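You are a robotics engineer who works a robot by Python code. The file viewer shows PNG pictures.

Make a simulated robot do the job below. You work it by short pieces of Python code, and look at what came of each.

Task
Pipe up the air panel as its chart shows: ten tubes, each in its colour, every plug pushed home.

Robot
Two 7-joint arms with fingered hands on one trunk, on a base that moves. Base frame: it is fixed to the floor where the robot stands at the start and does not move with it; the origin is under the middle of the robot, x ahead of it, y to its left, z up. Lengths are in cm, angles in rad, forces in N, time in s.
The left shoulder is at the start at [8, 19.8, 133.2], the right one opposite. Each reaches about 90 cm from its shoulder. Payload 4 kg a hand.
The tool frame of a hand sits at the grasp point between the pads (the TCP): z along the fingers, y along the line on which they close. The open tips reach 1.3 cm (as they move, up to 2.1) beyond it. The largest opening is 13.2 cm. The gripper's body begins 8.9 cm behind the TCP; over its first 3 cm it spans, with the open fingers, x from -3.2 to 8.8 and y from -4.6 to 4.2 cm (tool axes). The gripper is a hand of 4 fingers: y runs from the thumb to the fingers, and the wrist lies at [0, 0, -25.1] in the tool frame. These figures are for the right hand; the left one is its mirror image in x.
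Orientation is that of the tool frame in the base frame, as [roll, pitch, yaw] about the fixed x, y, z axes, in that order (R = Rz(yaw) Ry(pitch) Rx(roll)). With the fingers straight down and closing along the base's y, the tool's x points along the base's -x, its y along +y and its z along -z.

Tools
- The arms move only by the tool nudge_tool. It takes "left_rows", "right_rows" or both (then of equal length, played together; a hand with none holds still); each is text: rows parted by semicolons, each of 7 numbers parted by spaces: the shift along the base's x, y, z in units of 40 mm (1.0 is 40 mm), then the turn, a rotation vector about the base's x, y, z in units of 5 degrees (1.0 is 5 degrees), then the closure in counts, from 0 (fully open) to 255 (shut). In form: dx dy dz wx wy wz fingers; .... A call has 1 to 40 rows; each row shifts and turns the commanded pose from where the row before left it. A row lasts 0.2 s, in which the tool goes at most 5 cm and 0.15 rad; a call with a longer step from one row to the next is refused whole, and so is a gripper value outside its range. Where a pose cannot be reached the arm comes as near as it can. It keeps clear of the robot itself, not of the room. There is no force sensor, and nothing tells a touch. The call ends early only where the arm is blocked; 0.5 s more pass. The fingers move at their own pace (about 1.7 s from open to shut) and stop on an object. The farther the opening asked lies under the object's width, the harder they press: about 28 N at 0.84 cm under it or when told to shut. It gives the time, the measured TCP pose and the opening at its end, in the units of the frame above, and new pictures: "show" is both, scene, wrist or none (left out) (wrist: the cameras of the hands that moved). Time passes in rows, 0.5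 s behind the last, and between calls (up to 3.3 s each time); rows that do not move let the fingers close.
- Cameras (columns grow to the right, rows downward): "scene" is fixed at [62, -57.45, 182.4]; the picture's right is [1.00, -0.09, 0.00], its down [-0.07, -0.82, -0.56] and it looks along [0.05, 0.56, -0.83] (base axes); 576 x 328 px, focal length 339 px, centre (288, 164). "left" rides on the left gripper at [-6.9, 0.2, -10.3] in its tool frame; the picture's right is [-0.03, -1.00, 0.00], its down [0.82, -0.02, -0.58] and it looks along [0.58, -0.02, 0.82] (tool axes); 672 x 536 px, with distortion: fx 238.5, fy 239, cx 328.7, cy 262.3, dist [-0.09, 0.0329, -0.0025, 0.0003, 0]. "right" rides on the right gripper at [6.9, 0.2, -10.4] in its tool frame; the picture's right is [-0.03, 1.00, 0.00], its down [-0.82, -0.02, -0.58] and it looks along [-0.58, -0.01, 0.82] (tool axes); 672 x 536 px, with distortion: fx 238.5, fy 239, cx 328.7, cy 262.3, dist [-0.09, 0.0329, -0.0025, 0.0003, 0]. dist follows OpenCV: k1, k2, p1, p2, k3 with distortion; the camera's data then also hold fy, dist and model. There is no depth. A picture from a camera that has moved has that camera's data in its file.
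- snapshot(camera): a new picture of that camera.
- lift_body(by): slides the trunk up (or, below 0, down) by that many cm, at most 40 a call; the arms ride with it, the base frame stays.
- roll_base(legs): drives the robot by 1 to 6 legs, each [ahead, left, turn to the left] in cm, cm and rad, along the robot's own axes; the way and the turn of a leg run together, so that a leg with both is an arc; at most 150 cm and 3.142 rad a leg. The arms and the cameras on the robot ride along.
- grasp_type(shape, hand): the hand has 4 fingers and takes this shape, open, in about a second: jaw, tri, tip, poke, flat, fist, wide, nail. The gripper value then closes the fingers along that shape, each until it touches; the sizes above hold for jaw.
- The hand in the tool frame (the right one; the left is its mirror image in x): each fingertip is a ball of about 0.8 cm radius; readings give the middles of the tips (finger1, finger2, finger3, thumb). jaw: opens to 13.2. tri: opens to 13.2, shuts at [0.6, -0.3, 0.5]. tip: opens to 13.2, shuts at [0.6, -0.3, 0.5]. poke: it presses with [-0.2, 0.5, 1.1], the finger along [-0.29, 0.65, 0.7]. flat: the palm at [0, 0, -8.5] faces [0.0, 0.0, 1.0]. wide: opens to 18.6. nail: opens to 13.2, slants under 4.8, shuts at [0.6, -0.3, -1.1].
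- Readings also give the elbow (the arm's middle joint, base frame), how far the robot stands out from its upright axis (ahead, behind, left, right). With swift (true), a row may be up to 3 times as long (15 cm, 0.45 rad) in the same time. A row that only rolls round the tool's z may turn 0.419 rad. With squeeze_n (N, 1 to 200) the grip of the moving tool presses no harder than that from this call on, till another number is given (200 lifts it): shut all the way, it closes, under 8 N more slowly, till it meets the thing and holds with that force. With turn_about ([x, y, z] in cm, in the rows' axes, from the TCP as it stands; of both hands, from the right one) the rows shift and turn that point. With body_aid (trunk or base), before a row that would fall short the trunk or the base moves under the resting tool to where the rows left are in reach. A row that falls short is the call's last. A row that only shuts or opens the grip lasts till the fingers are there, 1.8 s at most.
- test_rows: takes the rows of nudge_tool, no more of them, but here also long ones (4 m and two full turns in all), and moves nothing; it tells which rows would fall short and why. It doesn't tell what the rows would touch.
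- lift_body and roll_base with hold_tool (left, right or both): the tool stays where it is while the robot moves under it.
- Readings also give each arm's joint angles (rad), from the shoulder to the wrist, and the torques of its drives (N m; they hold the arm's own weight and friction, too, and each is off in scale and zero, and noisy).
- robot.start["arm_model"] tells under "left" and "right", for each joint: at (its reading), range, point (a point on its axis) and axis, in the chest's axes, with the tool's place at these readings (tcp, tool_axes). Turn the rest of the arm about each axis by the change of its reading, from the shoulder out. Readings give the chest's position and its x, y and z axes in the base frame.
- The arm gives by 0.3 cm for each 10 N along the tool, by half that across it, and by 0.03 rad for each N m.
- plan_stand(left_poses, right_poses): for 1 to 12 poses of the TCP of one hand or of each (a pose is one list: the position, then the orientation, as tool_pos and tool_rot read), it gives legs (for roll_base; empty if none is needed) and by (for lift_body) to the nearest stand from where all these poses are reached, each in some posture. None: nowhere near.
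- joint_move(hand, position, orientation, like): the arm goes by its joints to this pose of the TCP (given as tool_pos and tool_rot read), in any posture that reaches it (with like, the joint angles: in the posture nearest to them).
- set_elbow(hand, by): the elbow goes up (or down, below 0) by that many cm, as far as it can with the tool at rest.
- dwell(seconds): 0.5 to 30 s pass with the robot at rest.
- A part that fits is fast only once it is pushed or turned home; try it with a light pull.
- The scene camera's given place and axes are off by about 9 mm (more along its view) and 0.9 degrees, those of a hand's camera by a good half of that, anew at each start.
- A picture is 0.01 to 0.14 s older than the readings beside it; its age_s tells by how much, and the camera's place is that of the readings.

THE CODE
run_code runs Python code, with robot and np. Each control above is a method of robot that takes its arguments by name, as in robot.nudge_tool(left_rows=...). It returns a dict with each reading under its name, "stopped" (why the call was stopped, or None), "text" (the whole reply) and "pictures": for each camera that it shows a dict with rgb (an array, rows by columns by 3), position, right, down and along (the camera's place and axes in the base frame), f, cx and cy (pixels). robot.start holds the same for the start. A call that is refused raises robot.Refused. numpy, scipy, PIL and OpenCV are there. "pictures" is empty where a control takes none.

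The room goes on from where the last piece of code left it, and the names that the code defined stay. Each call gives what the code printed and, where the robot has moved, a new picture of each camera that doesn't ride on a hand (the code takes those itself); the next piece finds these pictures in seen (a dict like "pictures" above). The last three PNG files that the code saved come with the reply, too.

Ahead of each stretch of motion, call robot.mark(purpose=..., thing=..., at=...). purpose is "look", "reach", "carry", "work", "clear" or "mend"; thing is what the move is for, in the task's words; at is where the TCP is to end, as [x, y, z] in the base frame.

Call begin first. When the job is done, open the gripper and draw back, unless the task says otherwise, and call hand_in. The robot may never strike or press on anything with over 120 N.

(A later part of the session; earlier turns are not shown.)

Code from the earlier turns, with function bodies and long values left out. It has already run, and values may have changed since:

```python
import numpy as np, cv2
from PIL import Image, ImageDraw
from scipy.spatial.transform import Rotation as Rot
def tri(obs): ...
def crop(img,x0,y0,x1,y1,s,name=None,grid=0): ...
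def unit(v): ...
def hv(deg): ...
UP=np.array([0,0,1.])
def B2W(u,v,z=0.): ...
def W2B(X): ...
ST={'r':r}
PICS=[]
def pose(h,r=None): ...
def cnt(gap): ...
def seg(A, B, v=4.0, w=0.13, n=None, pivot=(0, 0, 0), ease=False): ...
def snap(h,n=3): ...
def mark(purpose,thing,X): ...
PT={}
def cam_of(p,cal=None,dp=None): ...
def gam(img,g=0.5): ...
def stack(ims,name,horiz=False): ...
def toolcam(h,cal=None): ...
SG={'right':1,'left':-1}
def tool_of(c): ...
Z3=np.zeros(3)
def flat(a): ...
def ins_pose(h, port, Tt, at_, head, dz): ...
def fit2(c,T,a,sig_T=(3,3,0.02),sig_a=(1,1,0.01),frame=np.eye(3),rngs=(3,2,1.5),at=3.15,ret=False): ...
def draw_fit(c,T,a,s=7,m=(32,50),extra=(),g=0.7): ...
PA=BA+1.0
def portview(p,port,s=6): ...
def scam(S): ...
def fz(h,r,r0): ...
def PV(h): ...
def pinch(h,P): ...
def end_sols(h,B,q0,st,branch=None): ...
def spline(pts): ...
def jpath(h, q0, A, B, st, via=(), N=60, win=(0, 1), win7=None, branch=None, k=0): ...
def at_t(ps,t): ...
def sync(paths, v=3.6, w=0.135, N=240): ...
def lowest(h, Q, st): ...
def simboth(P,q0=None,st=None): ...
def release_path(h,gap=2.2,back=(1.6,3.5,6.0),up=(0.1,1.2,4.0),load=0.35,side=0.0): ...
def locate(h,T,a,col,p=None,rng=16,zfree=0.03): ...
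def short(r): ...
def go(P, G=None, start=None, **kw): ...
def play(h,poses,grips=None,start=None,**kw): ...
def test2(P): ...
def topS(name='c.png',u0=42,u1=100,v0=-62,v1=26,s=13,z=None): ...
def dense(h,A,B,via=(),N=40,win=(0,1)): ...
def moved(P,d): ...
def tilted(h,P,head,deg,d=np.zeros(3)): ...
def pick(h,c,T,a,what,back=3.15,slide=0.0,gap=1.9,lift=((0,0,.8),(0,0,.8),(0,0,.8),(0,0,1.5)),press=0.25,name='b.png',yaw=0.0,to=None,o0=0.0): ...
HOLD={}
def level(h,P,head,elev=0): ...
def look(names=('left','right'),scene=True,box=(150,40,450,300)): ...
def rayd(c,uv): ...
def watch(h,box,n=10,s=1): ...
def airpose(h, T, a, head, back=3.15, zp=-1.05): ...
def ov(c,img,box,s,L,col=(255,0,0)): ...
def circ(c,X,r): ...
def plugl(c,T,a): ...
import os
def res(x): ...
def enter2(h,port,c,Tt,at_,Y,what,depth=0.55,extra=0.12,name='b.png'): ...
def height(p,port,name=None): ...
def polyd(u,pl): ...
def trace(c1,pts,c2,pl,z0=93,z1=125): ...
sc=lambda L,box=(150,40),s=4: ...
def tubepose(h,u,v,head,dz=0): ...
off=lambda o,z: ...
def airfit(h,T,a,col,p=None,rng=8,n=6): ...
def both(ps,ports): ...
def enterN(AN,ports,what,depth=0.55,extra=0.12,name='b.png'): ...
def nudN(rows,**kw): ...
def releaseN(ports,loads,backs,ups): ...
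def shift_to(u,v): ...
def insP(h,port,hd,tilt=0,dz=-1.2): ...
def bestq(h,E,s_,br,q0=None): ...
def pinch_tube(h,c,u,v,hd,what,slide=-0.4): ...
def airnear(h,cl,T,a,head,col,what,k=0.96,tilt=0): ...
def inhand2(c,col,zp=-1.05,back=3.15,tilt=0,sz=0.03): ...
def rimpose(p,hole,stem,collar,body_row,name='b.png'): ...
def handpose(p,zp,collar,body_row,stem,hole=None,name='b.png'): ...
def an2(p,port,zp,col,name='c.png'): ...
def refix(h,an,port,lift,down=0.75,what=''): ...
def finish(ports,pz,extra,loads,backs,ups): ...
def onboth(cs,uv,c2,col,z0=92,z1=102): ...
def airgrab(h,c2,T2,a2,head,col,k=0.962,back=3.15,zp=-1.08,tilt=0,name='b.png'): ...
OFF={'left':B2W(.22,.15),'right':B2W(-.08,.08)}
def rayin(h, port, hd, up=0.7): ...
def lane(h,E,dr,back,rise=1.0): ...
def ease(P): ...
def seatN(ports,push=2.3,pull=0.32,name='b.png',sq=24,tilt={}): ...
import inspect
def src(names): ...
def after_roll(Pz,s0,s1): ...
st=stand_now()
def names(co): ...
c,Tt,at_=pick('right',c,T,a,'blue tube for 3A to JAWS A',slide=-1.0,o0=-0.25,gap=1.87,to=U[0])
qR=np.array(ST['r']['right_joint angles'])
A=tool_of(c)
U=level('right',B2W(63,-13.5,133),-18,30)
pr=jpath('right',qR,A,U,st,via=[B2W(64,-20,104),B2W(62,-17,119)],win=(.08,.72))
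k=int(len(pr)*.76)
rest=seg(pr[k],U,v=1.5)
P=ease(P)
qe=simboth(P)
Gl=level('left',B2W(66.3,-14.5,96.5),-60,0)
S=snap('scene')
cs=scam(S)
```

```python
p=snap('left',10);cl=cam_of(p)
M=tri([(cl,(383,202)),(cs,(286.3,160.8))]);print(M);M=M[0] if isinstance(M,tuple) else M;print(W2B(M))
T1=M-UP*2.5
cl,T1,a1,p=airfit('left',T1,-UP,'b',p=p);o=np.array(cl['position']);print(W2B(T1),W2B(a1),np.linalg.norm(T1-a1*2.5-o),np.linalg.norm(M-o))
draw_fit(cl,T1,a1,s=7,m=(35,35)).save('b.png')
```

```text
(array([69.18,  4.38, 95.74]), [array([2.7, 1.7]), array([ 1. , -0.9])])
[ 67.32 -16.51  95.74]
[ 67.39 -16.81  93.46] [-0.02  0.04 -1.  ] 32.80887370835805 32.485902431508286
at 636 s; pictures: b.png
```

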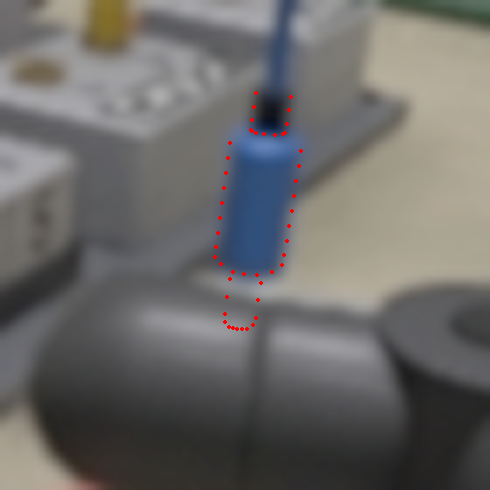

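```python
T1=(T1+M-UP*2.5)/2
Gl=airpose('left',T1,-UP,-60);A=tool_of(cl);f_=flat(Gl[1][:,2]);N1=moved(Gl,-f_*4.5)
P=ease(sync({'left':dense('left',A,N1,via=[pinch('left',Gl)-f_*11+UP*.6])},v=3.0));simboth(P)
if test2(P):
    mark('reach','second blue plug, for JAWS A',Gl[0]);go(P,start={'left':A})
    fr=watch('left',(295,200,365,300),n=8,s=2)
    cl,T2,a2,p=airfit('left',T1,-UP,'b',n=12,rng=14);o=np.array(cl['position']);print(W2B(T2),W2B(a2),'k for first %.3f'%(np.linalg.norm(T1+UP*2.5-o)/np.linalg.norm(T2-a2*2.5-o)));draw_fit(cl,T2,a2,s=6).save('c.png')
```

```text
left 7 err 0.02 end [-0.45 -0.38  0.79  1.12  1.82 -0.69  0.09] margin [1.41 0.42 0.78 1.08 0.99 1.87 2.78] minJ6 0.69 step 0.10
    over bench, panel [ 5. 99.]
  arms gap min 19.8 at 3, end 20.0
['every row is in reach']
left t 638.0 at [ 65.41 -13.82  98.3 ] err [-0.22 -0.15  0.  ] 0.2 deg gap 2.09 q [-0.47 -0.39  0.78  1.15  1.8  -0.67  0.11]
[ 67.28 -16.71  93.06] [-0.06  0.08 -0.99] k for first 0.978
at 640 s; pictures: scene, b.png, c.png
```

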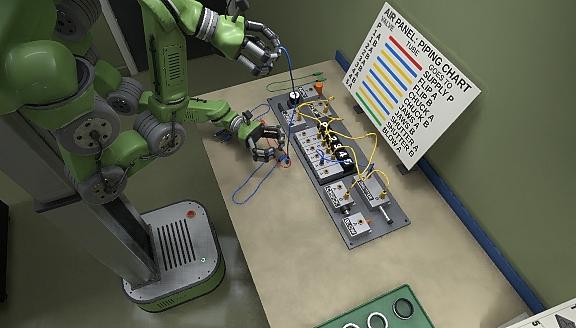

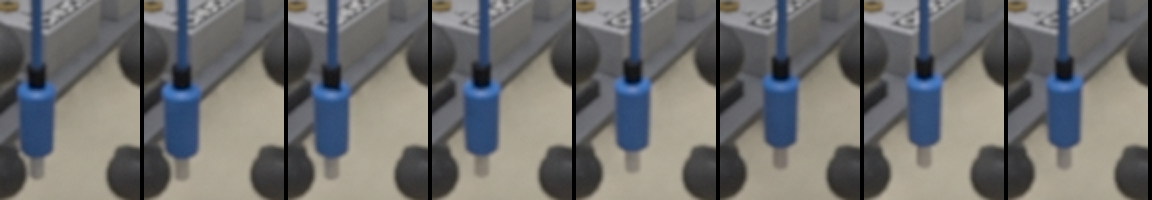

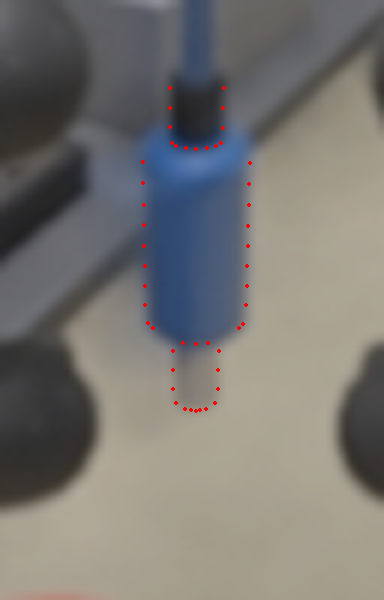

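```python
ST['r']=robot.dwell(seconds=14)
cl,T2,a2,p=airfit('left',T2,a2,'b',n=16,rng=8);print(W2B(T2),W2B(a2))
c2,T2,a2=airnear('left',cl,T2,a2,-60,'b','second blue plug, for JAWS A',k=0.97)
S=snap('scene');cs=scam(S);o=np.array(c2['position']);M2=T2-a2*2.5
stack([ov(cs,gam(S['rgb'],.8),(272,145,300,175),14,plugl(cs,o+(M2-o)*k_+a2*2.5,a2)) for k_ in (.93,.96,1.0)],'a.png',True)
```

```text
[ 67.48 -16.32  92.96] [-0.07  0.11 -0.99]
['every row is in reach']
left t 654.9 at [ 67.36 -15.65  98.15] err [0.23 0.04 0.03] 0.7 deg gap 2.09 q [-0.48 -0.32  0.83  1.04  1.66 -0.66  0.22]
axis [-0.05  0.08 -1.  ] size [ 67.27 -16.06  93.27] first [ 67.33 -16.07  93.24] k for first 0.970
at 655 s; pictures: scene, b.png, a.png
```

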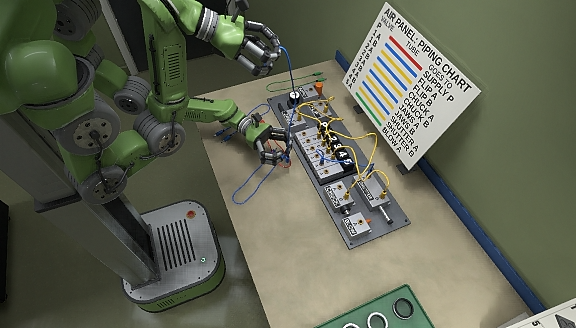

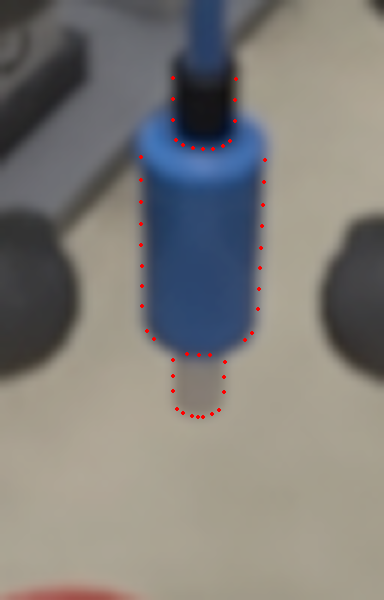

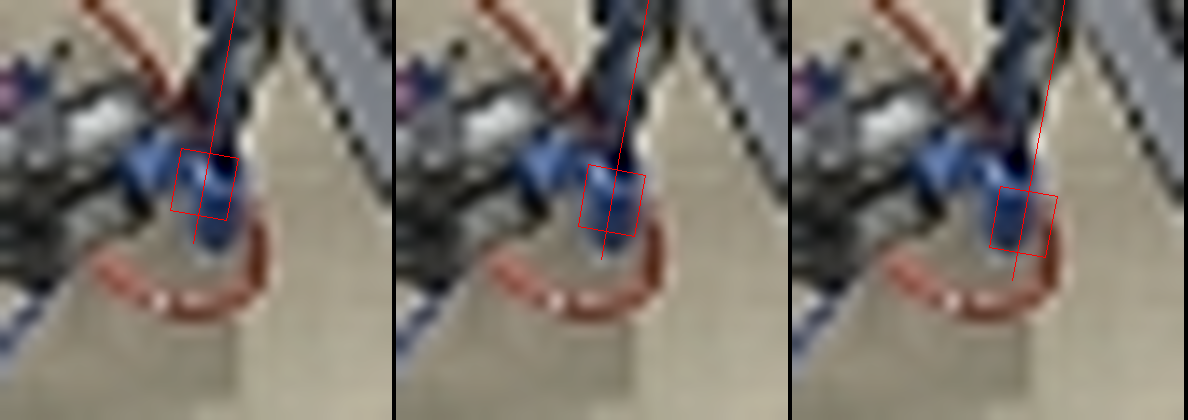

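```python
p=airgrab('left',c2,T2,a2,-60,'b',k=0.967,zp=-1.02)
```

```text
left t 657.5 at [ 68.06 -17.33  97.97] err [ 0.12 -0.13 -0.22] 0.4 deg gap 0.28 q [-0.52 -0.26  0.78  1.01  1.68 -0.61  0.18]
[[-1.73, 0.72, -1.05], [1.76, 1.21, -1.06], [1.79, -1.09, -1.09], [-1.91, -0.88, -1.03]]
[ 5.07  0.1  -1.54] [ 0.99  0.03 -0.14] [ 0.06  0.19 -0.29  0.14 -0.27  0.12]
at 658 s; pictures: scene, b.png
```

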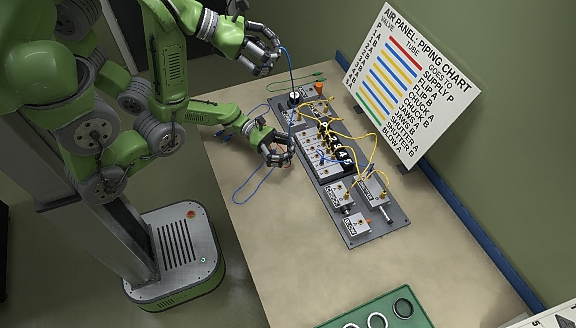

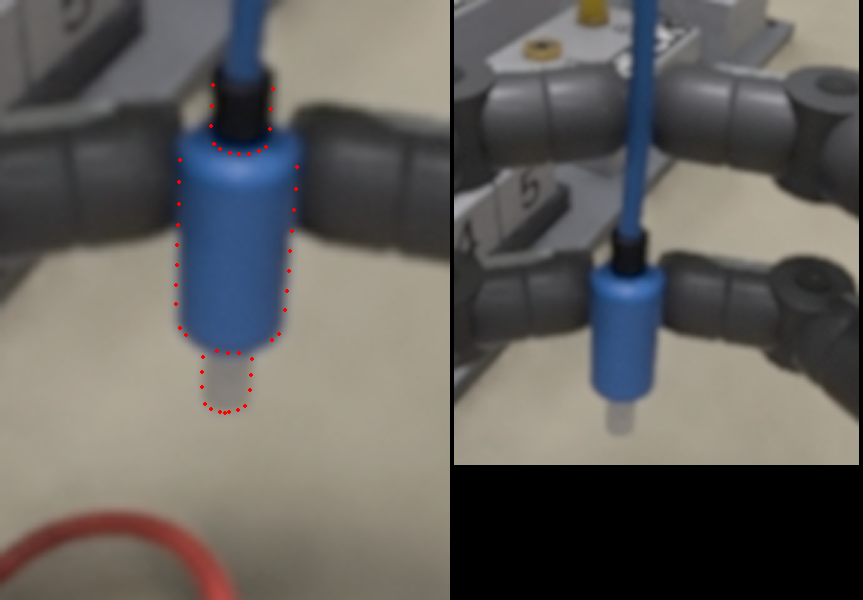

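```python
p=snap('left',8);c=cam_of(p)
for zp in (-0.8,-1.05,-1.3,-1.55,-1.8):
    Tt,at_,rr=inhand2(c,'b',zp=zp);print(zp,Tt,at_,rr)
# earlier in-air holds of the left hand for comparison
ims=[]
for q in PICS:
    if q.get('hand')=='left' and 't' in q: pass
print([k_ for k_ in PICS[-1].keys()])
L_=[(i,q) for i,q in enumerate(PICS) if q.get('hand')=='left']
sel=[]
for i,q in L_:
    X,R=tool_of(cam_of(q));b=W2B(X)
    if abs(R[2,2])<.3 and 97<b[2]<107 and (abs(b[0]-77.7)+abs(b[1]+24.6)<1 or abs(b[0]-73.5)+abs(b[1]+37.4)<1 or abs(b[0]-66.45)+abs(b[1]-3.7)<1): sel.append(q);print(i,b)
stack([crop(gam(q['rgb'],.6),300,205,358,340,4) for q in sel[-7:]+[p]],'b.png',True)
```

```text
-0.8 [ 5.24  0.1  -1.42] [ 0.99  0.03 -0.17] [-0.02  0.03 -0.36  0.2  -0.37  0.12]
-1.05 [ 5.07  0.1  -1.55] [ 0.99  0.03 -0.14] [ 0.05  0.2  -0.28  0.14 -0.27  0.12]
-1.3 [ 4.88  0.1  -1.68] [ 0.99  0.03 -0.12] [ 0.13  0.35 -0.19  0.07 -0.15  0.1 ]
-1.55 [ 4.68  0.1  -1.82] [ 1.    0.03 -0.09] [ 0.19  0.47 -0.09 -0.01 -0.02  0.07]
-1.8 [ 4.46  0.1  -1.97] [ 1.    0.02 -0.07] [ 0.27  0.54  0.05 -0.12  0.11  0.05]
['position', 'right', 'down', 'along', 'f', 'cx', 'cy', 'fy', 'dist', 'model', 'age_s', 'rgb', 'hand', 'X', 'R', 'tips', 'q', 't', 'i']
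78 [ 77.71 -24.48 105.72]
114 [ 73.4  -37.32  99.  ]
181 [66.47  3.79 98.53]
at 658 s; pictures: b.png
```

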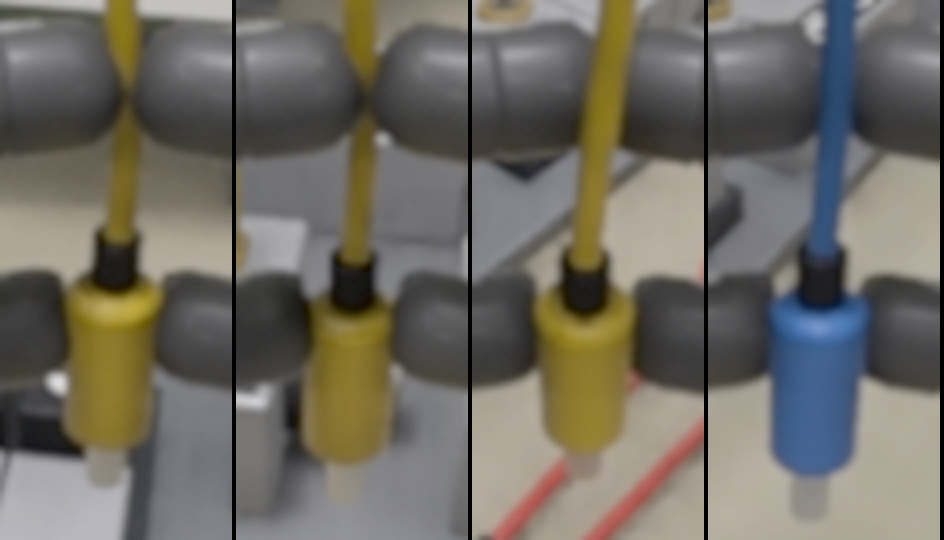

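```python
X,R=tool_of(c);f_=flat(R[:,2]);N1=(X-f_*.55+UP*.25,R)
mark('mend','second blue plug, for JAWS A',N1[0])
play('left',[(X,R),(X,R),N1,N1],[cnt(1.9)]*4,start=(X,R))
ST['r']=robot.dwell(seconds=8)
fr=watch('left',(295,240,365,345),n=8,s=2)
c2,T2,a2,p2=airfit('left',T2,a2,'b',n=14,rng=14);X,R=tool_of(c2);o=np.array(c2['position']);M2=T2-a2*2.5
for k_ in (.95,.967,1): T3=o+(M2-o)*k_+a2*2.5;print(k_,W2B(T3),'pinch point in tool',R.T@(T3-a2*3.15-X),R.T@a2)
draw_fit(c2,T2,a2,s=6).save('c.png')
```

```text
left t 659.1 at [ 67.86 -16.8   98.13] err [ 0.17 -0.02 -0.14] 0.2 deg gap 1.83 q [-0.51 -0.28  0.8   1.02  1.68 -0.62  0.19]
0.95 [ 67.41 -15.97  93.47] pinch point in tool [ 1.6   0.05 -0.53] [ 1.    0.   -0.04]
0.967 [ 67.5  -16.12  93.29] pinch point in tool [ 1.77  0.05 -0.35] [ 1.    0.   -0.04]
1 [ 67.67 -16.43  92.95] pinch point in tool [2.09 0.05 0.02] [ 1.    0.   -0.04]
at 667 s; pictures: scene, b.png, c.png
```

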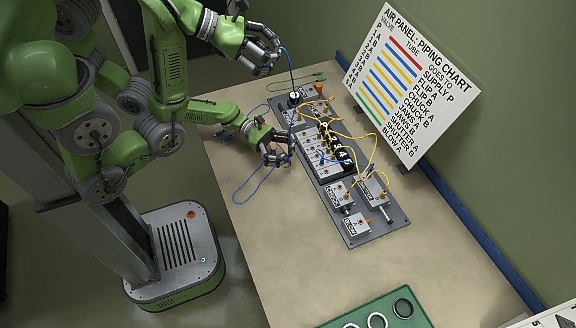

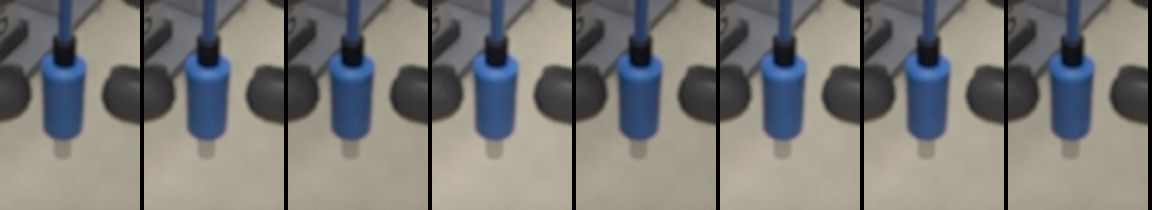

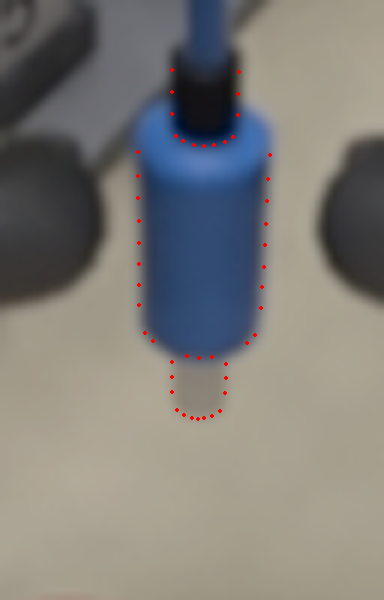

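```python
def sizez(q,col,T=None):
    c_=cam_of(q);X,R=tool_of(c_);s_=SG[q['hand']]
    Tt,a_,rr=inhand2(c_,col,zp=-0.9)
    T,a,rr=fit2(c_,X+R@Tt,R@a_,sig_T=(1,1,1),sig_a=(.06,.06,.06));Tt,a_=R.T@(T-X),R.T@a
    return np.round(Tt-a_*3.15,2),np.round(a_,2),rr
for q,col,nm in [(PICS[78],'y','good'),(PICS[114],'y','good'),(PICS[181],'y','failed'),(p,'b','just now held'),(p2,'b','now free')]:
    print(nm,*sizez(q,col))
stack([crop(gam(q['rgb'],.6),300,205,358,340,4) for q in (PICS[78],PICS[114],p,p2)],'b.png',True)
```

```text
good [ 1.3  -0.02 -1.38] [1.   0.02 0.  ] [-0.22  0.01  0.13  0.11 -0.38  0.06]
good [ 1.95 -0.04 -1.06] [ 1.    0.01 -0.02] [ 0.23 -0.11  0.03  0.2  -0.02  0.02]
failed [ 1.79 -0.02 -1.15] [ 0.99 -0.01  0.12] [-0.23  0.2  -0.26  0.04 -0.06  0.11]
just now held [ 1.93  0.01 -1.12] [ 0.99  0.03 -0.15] [ 0.06  0.22 -0.28  0.2  -0.24  0.09]
now free [ 2.01  0.05 -0.07] [ 1.    0.   -0.03] [ 0.1   0.17 -0.21  0.11 -0.22  0.1 ]
at 667 s; pictures: b.png
```

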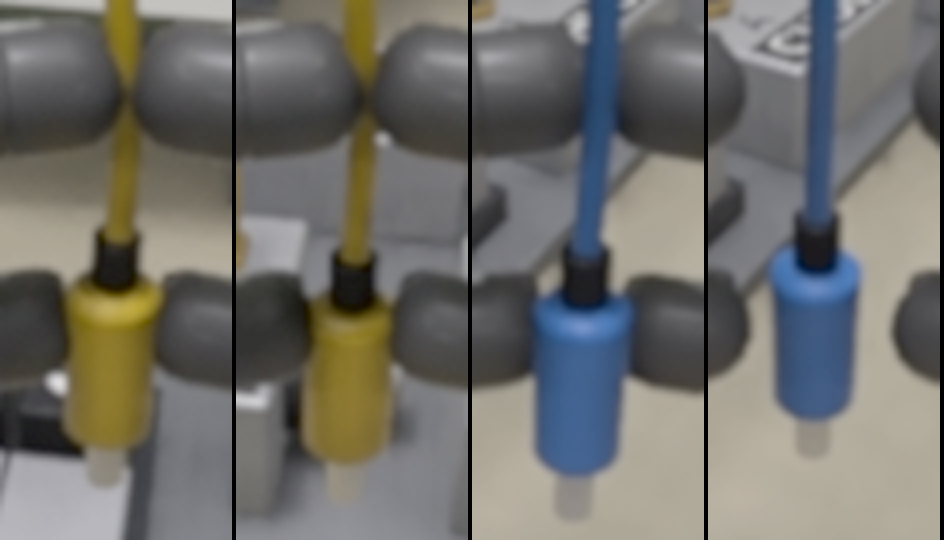

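```python
p=airgrab('left',c2,T2,a2,-60,'b',k=0.967,zp=-0.74,back=3.15);print(*sizez(p,'b'))
```

```text
left t 669.5 at [ 68.08 -17.    98.15] err [ 0.05  0.05 -0.05] 0.4 deg gap 0.31 q [-0.51 -0.25  0.77  1.02  1.71 -0.61  0.16]
[[-1.81, 0.79, -1.03], [1.83, 1.21, -1.12], [1.81, -1.2, -1.2], [-1.79, -0.79, -1.02]]
[ 4.85  0.06 -1.35] [ 1.    0.03 -0.09] [ 0.21  0.38 -0.14  0.02 -0.1   0.08]
[ 1.91 -0.05 -0.84] [ 0.99  0.03 -0.12] [ 0.14  0.26 -0.24  0.11 -0.21  0.08]
at 670 s; pictures: scene, b.png
```

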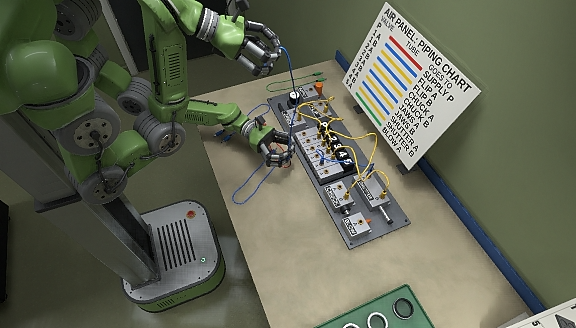

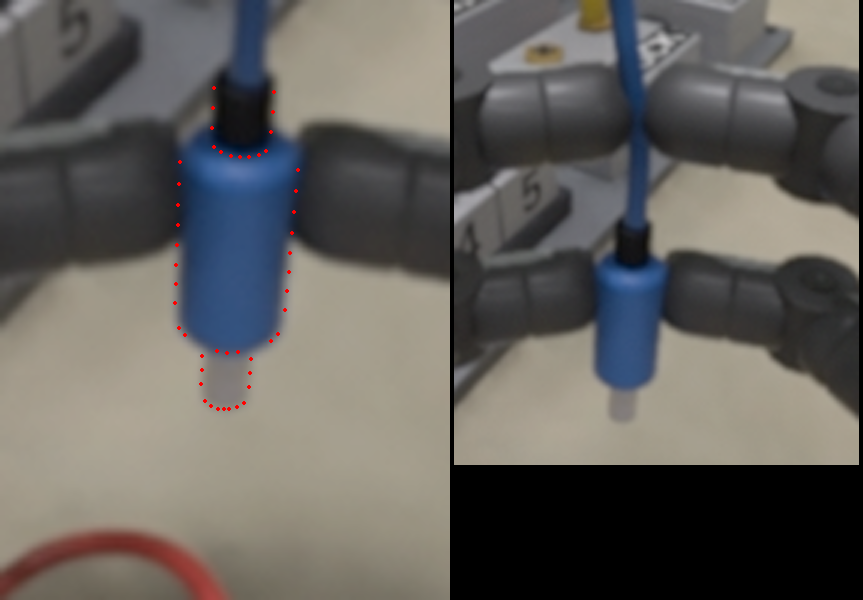

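```python
pR=snap('right',8);cR=cam_of(pR);pL=snap('left',8);cL=cam_of(pL)
print(*sizez(pR,'b'))
Tt,at_,rr=inhand2(cR,'b',zp=-0.7);HOLD['right']=(Tt,at_);print(Tt,at_,rr)
Tt,at_,rr=inhand2(cL,'b',zp=-1.05);HOLD['left']=(Tt,at_);print(Tt,at_,rr)
stack([draw_fit(c_,tool_of(c_)[0]+tool_of(c_)[1]@HOLD[h][0],tool_of(c_)[1]@HOLD[h][1],s=6,m=(40,50)) for h,c_ in (('left',cL),('right',cR))],'b.png',True)
def rayin2(h,port,hd,up=0.8,minel=0.0):
    # as rayin, but the hand never points upward by more than -minel degrees
    E=ins_pose(h,port,*HOLD[h],PA+hd,0);el=np.degrees(np.arcsin(-E[1][2,2]))
    if el<minel:
        R=Rot.from_rotvec(hv(PA+hd+90)*np.radians(minel-el)).as_matrix()@E[1];E=(PT[port]-R@HOLD[h][0],R)
    E=moved(E,OFF[h]);dr=unit(E[1]@(HOLD[h][0]-toolcam(h)['position']));dr/=abs(dr[2]);return moved(E,-dr*up),dr
OFF['left']=np.array([0.1,0.08,0.])
qR=np.array(ST['r']['right_joint angles']);qL=np.array(ST['r']['left_joint angles'])
AL,AR=tool_of(cL),tool_of(cR)
EL,drL=rayin2('left','JA',-36,minel=-1);ER,drR=rayin2('right','A3',-30,minel=0)
print(np.degrees(np.arcsin(-EL[1][2,2])),np.degrees(np.arcsin(-ER[1][2,2])))
NL,vL=lane('left',EL,drL,8,rise=1.3);NR,vR=lane('right',ER,drR,8,rise=1.6)
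pl=jpath('left',qL,AL,EL,st,via=[B2W(67.5,-5,98),B2W(70,6,98.5)]+vL[0:],win=(0,.7))
pr=jpath('right',qR,AR,ER,st,via=[B2W(64.5,-11.5,120),B2W(67.5,-10.8,105),pinch('right',NR)]+vR[1:],win=(0,.72))
P=ease(sync({'left':pl,'right':pr},v=3.2,w=0.125));qe=simboth(P)
for a_,b_ in zip(P['left'],P['right']): print(W2B(pinch('left',a_)),W2B(pinch('right',b_)),'%.0f'%np.linalg.norm(pinch('left',a_)-pinch('right',b_)))
```

```text
[-1.43  0.02 -1.09] [-1.    0.04 -0.  ] [-0.34  0.09 -0.14 -0.02 -0.06 -0.01]
[-4.92  0.16 -0.84] [-1.    0.04 -0.04] [-0.51  0.12 -0.35  0.14 -0.26  0.04]
[ 4.85  0.05 -1.35] [ 0.99  0.03 -0.1 ] [ 0.21  0.37 -0.14  0.01 -0.09  0.09]
-1.0000048778413078 -1.1265238346222838e-06
 left 15 err 0.01 end [-0.12 -0.27  0.72  1.08  1.83 -0.57  0.06] margin [1.39 0.55 0.85 1.04 1.02 2.25 2.85] minJ6 0.57 step 0.09
    over bench, panel [5.  0.5]
 right 15 err 0.01 end [-0.35 -0.13  0.35  1.41  1.36  1.   -0.3 ] margin [1.19 0.69 0.12 0.73 1.41 0.47 0.76] minJ6 1.00 step 0.23
    over bench, panel [5.3 0.7]
  arms gap min 5.4 at 7, end 8.1; plugs apart max 33.3
[ 67.25 -13.75  96.8 ] [ 63.43 -12.98 129.91] 33
[ 67.12 -11.36  97.22] [ 63.75 -12.42 126.73] 30
[67.11 -8.95 97.58] [ 64.1  -11.93 123.51] 26
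[67.28 -6.54 97.87] [ 64.47 -11.53 120.26] 23
[67.65 -4.17 98.06] [ 64.9  -11.19 117.02] 20
[68.14 -1.68 98.21] [ 65.47 -10.9  113.82] 18
[68.68  0.85 98.34] [ 66.13 -10.72 110.65] 17
[69.24  3.24 98.44] [ 66.87 -10.68 107.53] 17
[69.79  5.29 98.49] [ 67.63 -10.85 104.45] 17
[70.47  6.62 98.47] [ 68.38 -11.18 101.43] 18
[72.75  7.61 98.27] [ 69.55 -11.79  98.76] 20
[75.3   7.28 98.09] [ 71.98 -13.1   98.44] 21
[77.11  5.98 97.87] [ 74.72 -14.65  98.33] 21
[78.1   5.27 97.2 ] [ 76.22 -15.48  97.39] 21
[78.65  4.88 96.82] [ 77.04 -15.93  96.88] 21
at 670 s; pictures: b.png
```

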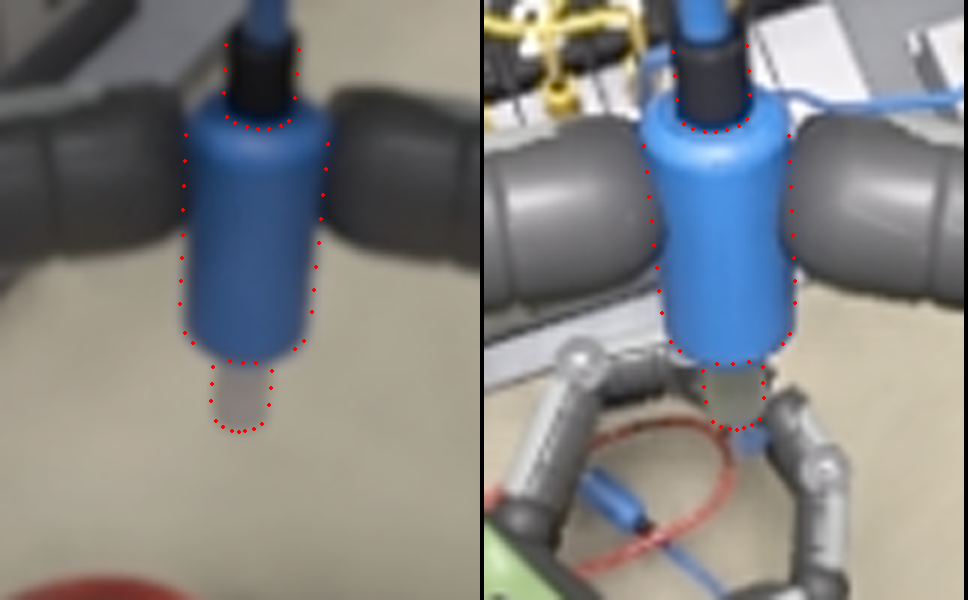

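```python
Tt,at_,rr=inhand2(cR,'b',zp=-0.9);HOLD['right']=(Tt,at_);print(Tt,at_,rr)
ER,drR=rayin2('right','A3',-30,minel=0)
def warp(p,ts,ss,N=120): return [p[int(round(np.interp(t,ts,ss)*(len(p)-1)))] for t in np.linspace(0,1,N+1)]
NL,vL=lane('left',EL,drL,11,rise=1.3);NR,vR=lane('right',ER,drR,6,rise=1.6)
pl=jpath('left',qL,AL,EL,st,via=[B2W(67.5,-5,98),B2W(68,6,99),B2W(69.5,11.5,99)]+vL,win=(0,.55),N=240)
pr=jpath('right',qR,AR,ER,st,via=[B2W(65,-16,120),B2W(68.5,-17,107),B2W(71,-15,100.3),vR[1]+hv(PA-30)*-.8,vR[2]],win=(0,.72),N=240)
P=ease(sync({'left':warp(pl,[0,.5,.75,1],[0,.6,.72,1],240),'right':pr},v=3.2,w=0.125));qe=simboth(P)
for a_,b_ in zip(P['left'],P['right']): print(W2B(pinch('left',a_)),W2B(pinch('right',b_)),'%.0f'%np.linalg.norm(pinch('left',a_)-pinch('right',b_)))
ok=test2(P)
```

```text
[-4.75  0.14 -0.97] [-1.    0.04 -0.02] [-0.37 -0.04 -0.25  0.04 -0.17  0.02]
 left 17 err 0.01 end [-0.12 -0.27  0.72  1.08  1.83 -0.57  0.05] margin [1.4  0.47 0.85 1.04 1.02 2.25 2.85] minJ6 0.57 step 0.11
    over bench, panel [5.  0.5]
 right 17 err 0.02 end [-0.35 -0.13  0.35  1.4   1.35  0.99 -0.29] margin [1.31 0.71 0.08 0.74 1.39 0.45 0.73] minJ6 0.99 step 0.22
    over bench, panel [5.2 0.6]
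  arms gap min 8.1 at 16, end 8.1; plugs apart max 34.2
[ 67.43 -13.44  96.8 ] [ 63.38 -14.15 130.75] 34
[ 67.42 -10.67  97.25] [ 63.64 -14.71 128.29] 32
[67.45 -7.76 97.66] [ 63.98 -15.23 125.74] 29
[67.5  -4.79 98.02] [ 64.39 -15.66 123.17] 28
[67.49 -1.83 98.38] [ 64.87 -15.95 120.62] 26
[67.46  1.13 98.72] [ 65.44 -16.14 118.08] 26
[67.65  4.09 98.95] [ 66.11 -16.34 115.51] 26
[68.25  6.97 99.  ] [ 66.81 -16.54 113.  ] 27
[68.76  8.88 99.  ] [ 67.5  -16.74 110.6 ] 28
[69.18 10.37 99.  ] [ 68.27 -16.94 107.87] 29
[69.48 11.41 99.  ] [ 69.06 -16.79 104.94] 29
[69.73 11.32 98.93] [ 69.98 -15.85 102.24] 27
[71.93  9.63 98.32] [ 70.98 -15.01 100.33] 25
[74.2   7.97 98.1 ] [ 72.83 -14.07  98.7 ] 22
[76.61  6.31 97.99] [ 75.12 -14.8   97.82] 21
[77.92  5.39 97.24] [ 76.43 -15.57  97.1 ] 21
[78.65  4.88 96.82] [ 77.15 -15.99  96.71] 21
['every row is in reach']
at 670 s; pictures: scene
```

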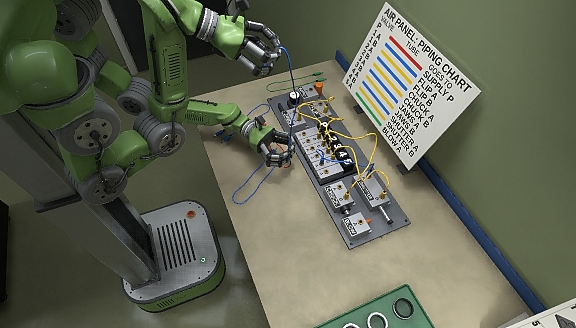

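```python
mark('carry','blue tube for 3A to JAWS A',ER[0]);go(P,start={'left':AL,'right':AR})
ps={h:snap(h,6) for h in ('left','right')}
AN={'left':an2(ps['left'],'JA',-1.05,'b',name='c1.png'),'right':an2(ps['right'],'A3',-0.9,'b',name='c2.png')}
ims=[Image.open(n_).copy() for n_ in('c1.png','c2.png')];os.remove('c1.png');os.remove('c2.png');stack(ims,'c.png',True);_=look()
```

```text
left t 674.1 at [79.29  4.2  98.63] err [-0.18 -0.17 -0.01] 0.3 deg gap 0.27 q [-0.13 -0.28  0.72  1.08  1.84 -0.56  0.04]
right t 674.1 at [ 77.89 -16.29  98.46] err [-0.1   0.25 -0.05] 0.3 deg gap 0.3 q [-0.35 -0.14  0.35  1.41  1.35  1.   -0.3 ]
tip in tool [ 4.87  0.07 -1.33] axis [ 1.    0.03 -0.09] res None
 port seen [0. 0.] 0.80 others [] | tip-port fwd -0.67 left -0.10 up 0.68 | lean fwd -4.1 left 0.3
tip in tool [-4.72  0.18 -0.9 ] axis [-1.    0.04  0.  ] res None
 port seen [-0.1   0.05] 0.90 others [array([ 0.  , -0.03])] | tip-port fwd -0.75 left 0.13 up 0.69 | lean fwd -0.1 left -0.4
at 674 s; pictures: scene, c.png, b.png, a.png
```

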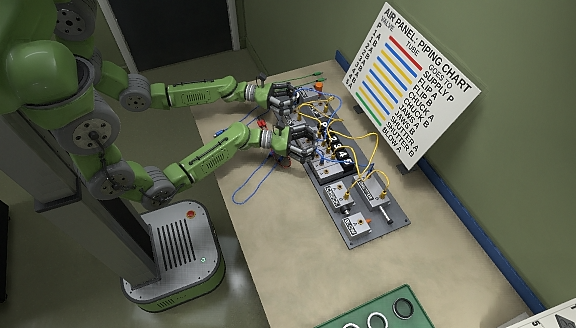

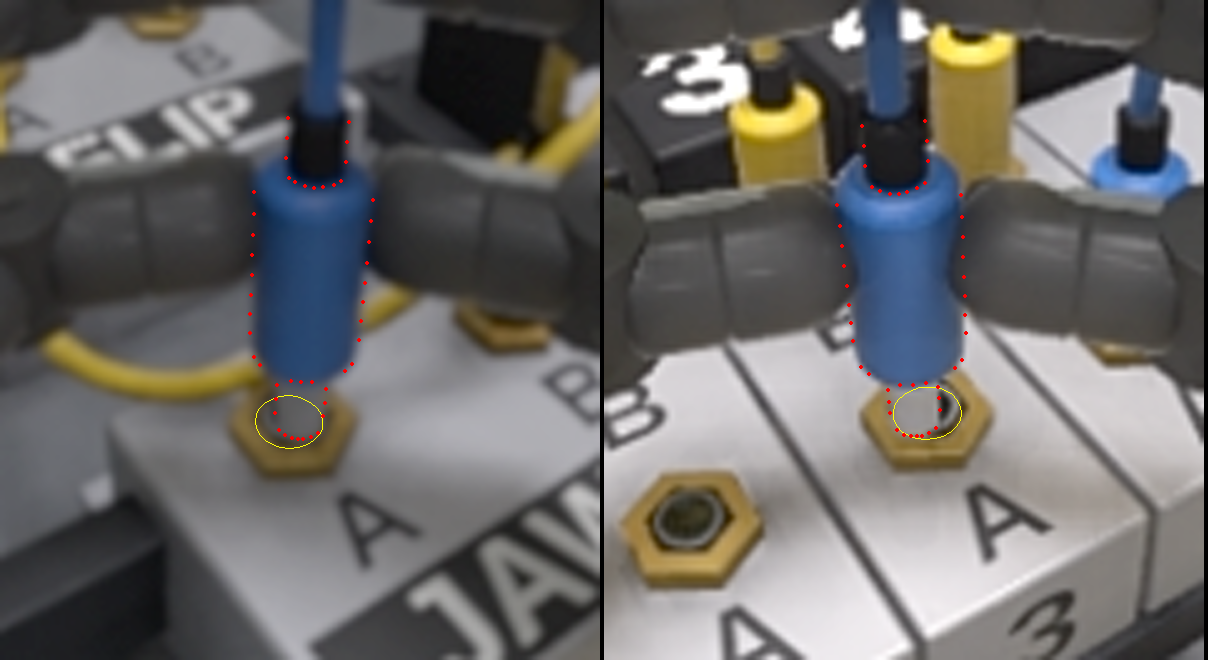

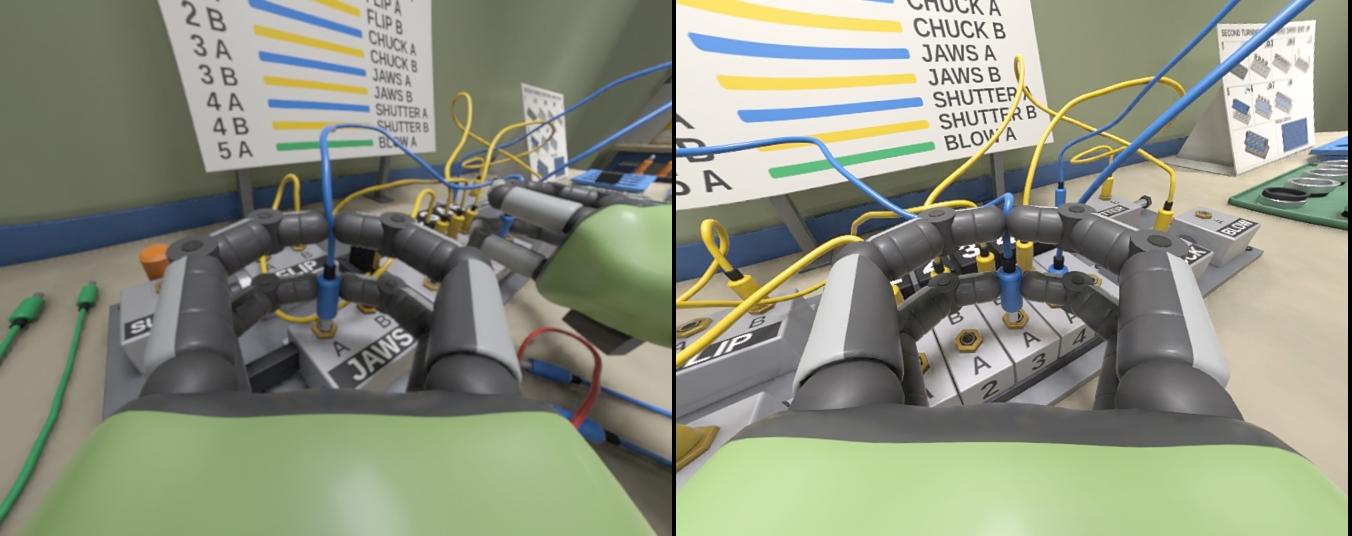

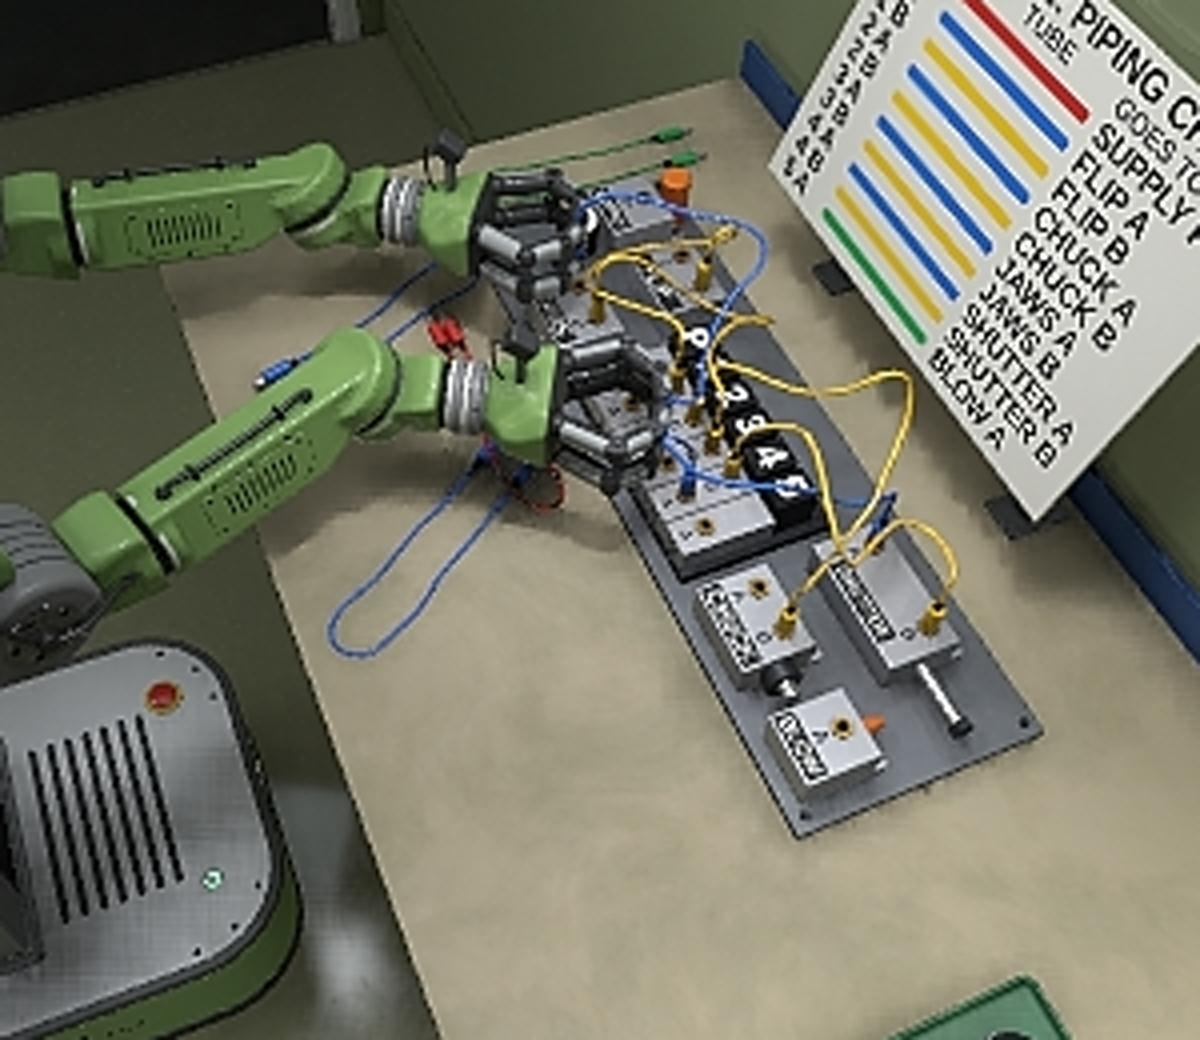

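```python
AN['right']=an2(ps['right'],'A3',-0.7,'b',name=None)
c_,Tt,at_,Y=AN['left'];AN['left']=(c_,Tt,at_,Y-np.cross(UP,flat(tool_of(c_)[1][:,2]))*0.04)
PORT={'left':'JA','right':'A3'}
pe=enterN(AN,PORT,'blue plugs into 3A and JAWS A',extra=0.1)
```

```text
tip in tool [-4.89  0.19 -0.76] axis [-1.    0.05 -0.02] res None
 port seen [-0.08  0.01] 0.92 others [array([ 0.  , -0.03])] | tip-port fwd -0.64 left 0.16 up 0.51 | lean fwd -1.2 left -0.5
left t 675.5 at [80.1   4.   97.75] err [0.26 0.13 0.45] 0.1 deg gap 0.32 q [-0.13 -0.22  0.66  1.05  1.9  -0.56 -0.02]
right t 675.5 at [ 78.58 -16.88  97.58] err [ 0.13 -0.11  0.27] 0.1 deg gap 0.32 q [-0.33 -0.11  0.33  1.38  1.33  0.98 -0.25]
left force [ 0.86  0.28 -3.  ]  tip-port [ 0.24  0.05 -0.29]
right force [ 1.91 -0.99 -1.36]  tip-port [ 0.09 -0.07 -0.4 ]
at 676 s; pictures: scene, b.png
```

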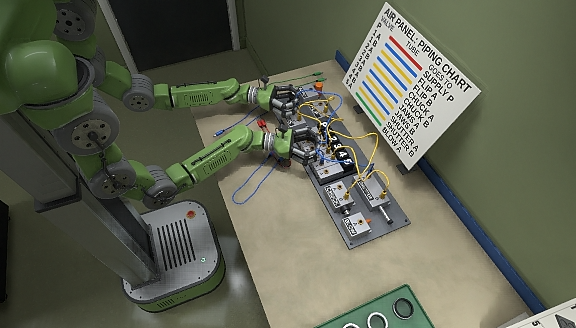

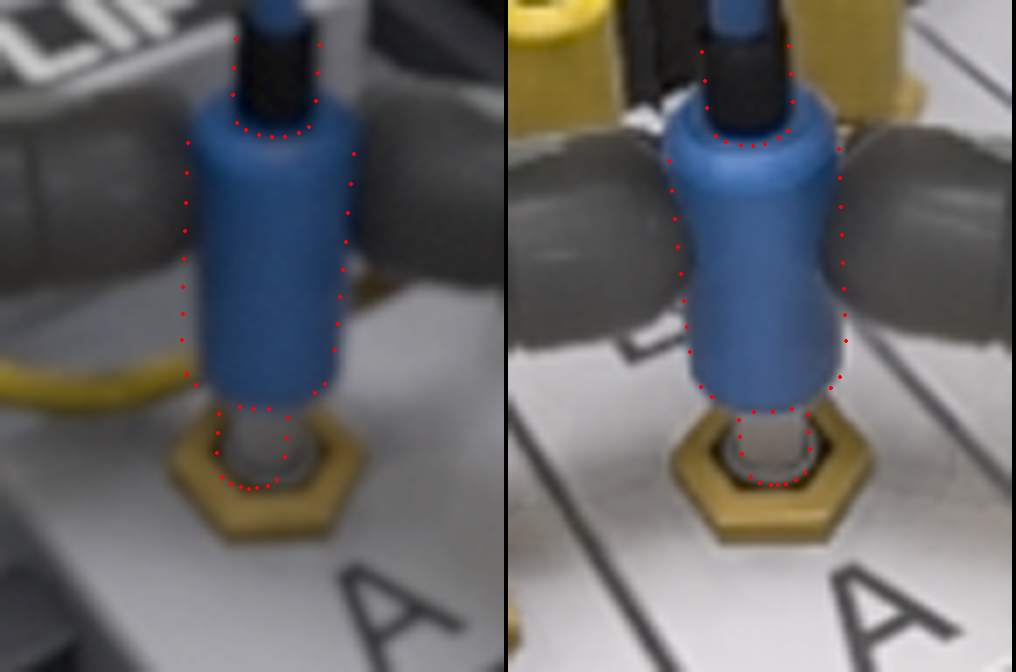

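```python
pp={h:snap(h,10) for h in PORT}
stack([crop(gam(pp['left']['rgb'],.5),305,300,350,345,13,grid=5),crop(gam(pp['right']['rgb'],.8),315,298,360,343,13,grid=5)],'b.png',True)
```

```text
at 677 s; pictures: b.png
```

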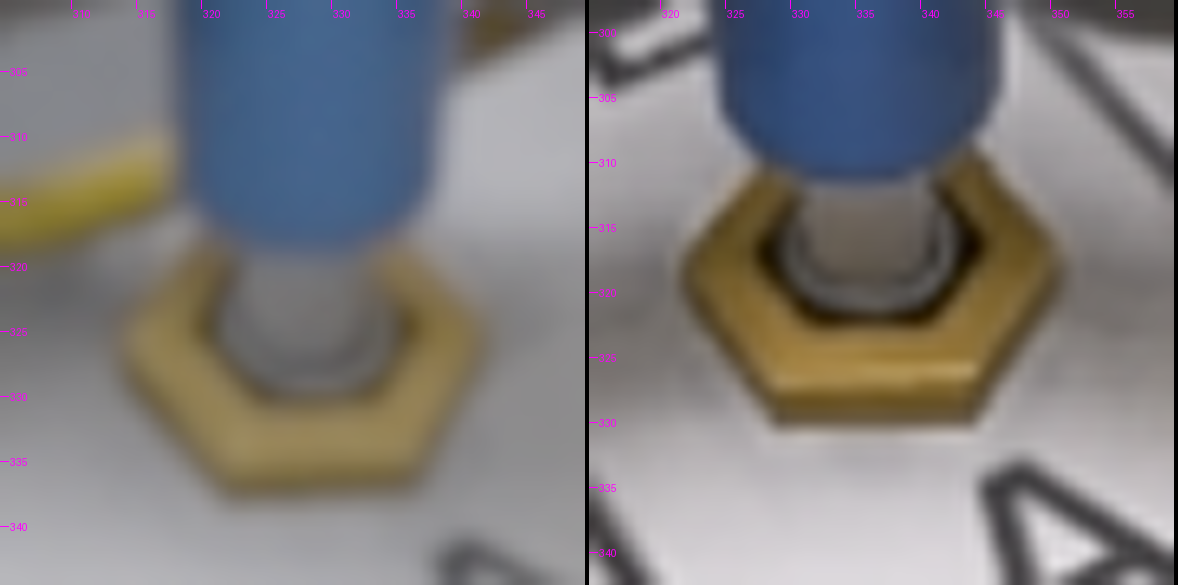

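```python
pz=seatN(PORT,push=2.3,pull=0.36)
```

```text
left push force [ -0.27   0.29 -22.02] went 0.78 give 1.52
right push force [ -1.09   3.13 -19.23] went 1.03 give 1.27
left pull force [1.11 3.52 3.65] rose 0.16
right pull force [-1.02 -0.16  8.75] rose 0.18
at 680 s; pictures: scene, b.png
```

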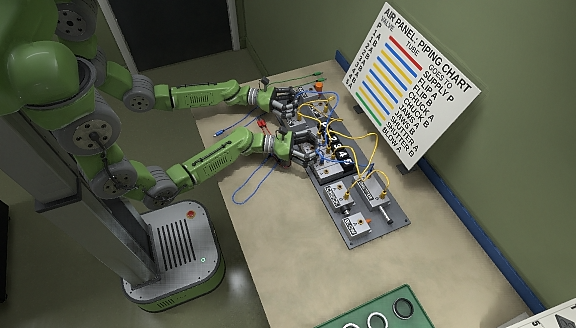

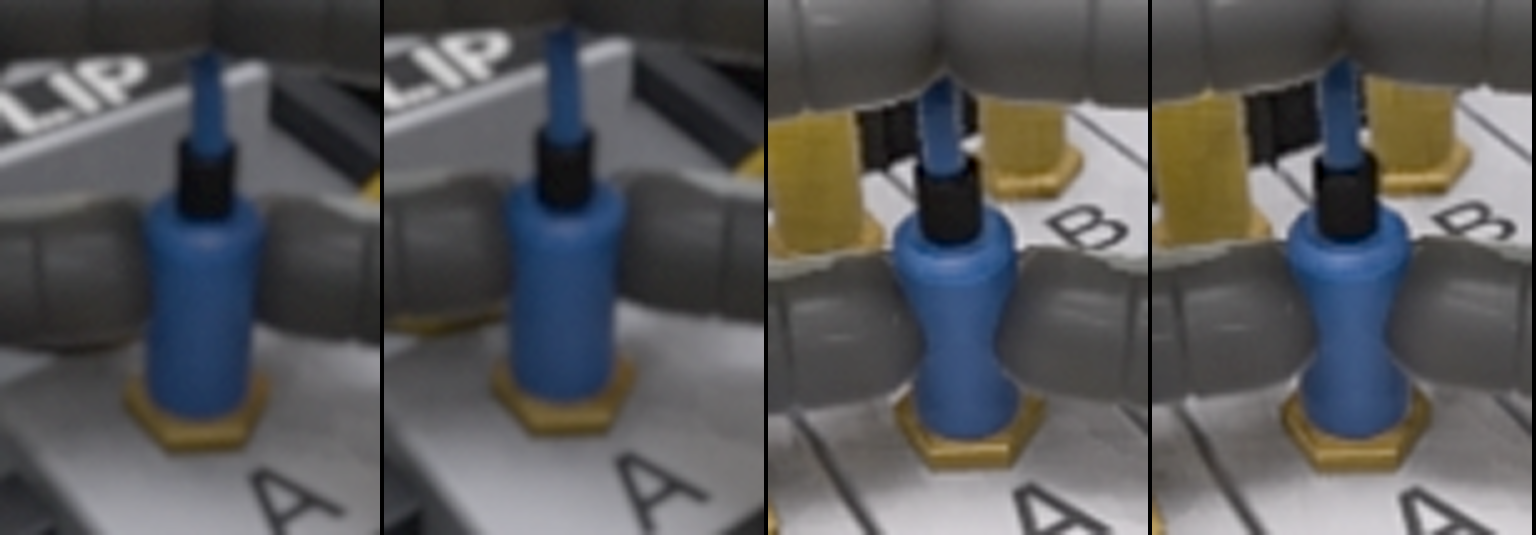

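```python
mark('work','blue plug in 3A',pose('right')[0]-UP*.2)
r=nudN({'right':[(-UP*.37,Z3,255)]*4,'left':[(-UP*.08,Z3,255)]*4});print(fz('right',r,ST['r0']),fz('left',r,ST['r0']));p1=snap('right',3)
r=nudN({'right':[(UP*.33,Z3,255)]*3});print(fz('right',r,ST['r0']));p2=snap('right',3);p3=snap('left',3)
stack([portview(q,'A3',5) for q in (pz['right'],p1,p2)]+[portview(p3,'JA',5)],'b.png',True)
```

```text
[  5.25   1.88 -13.84] [0.69 0.17 4.81]
[-1.87 -0.22 -2.59]
at 683 s; pictures: scene, b.png
```

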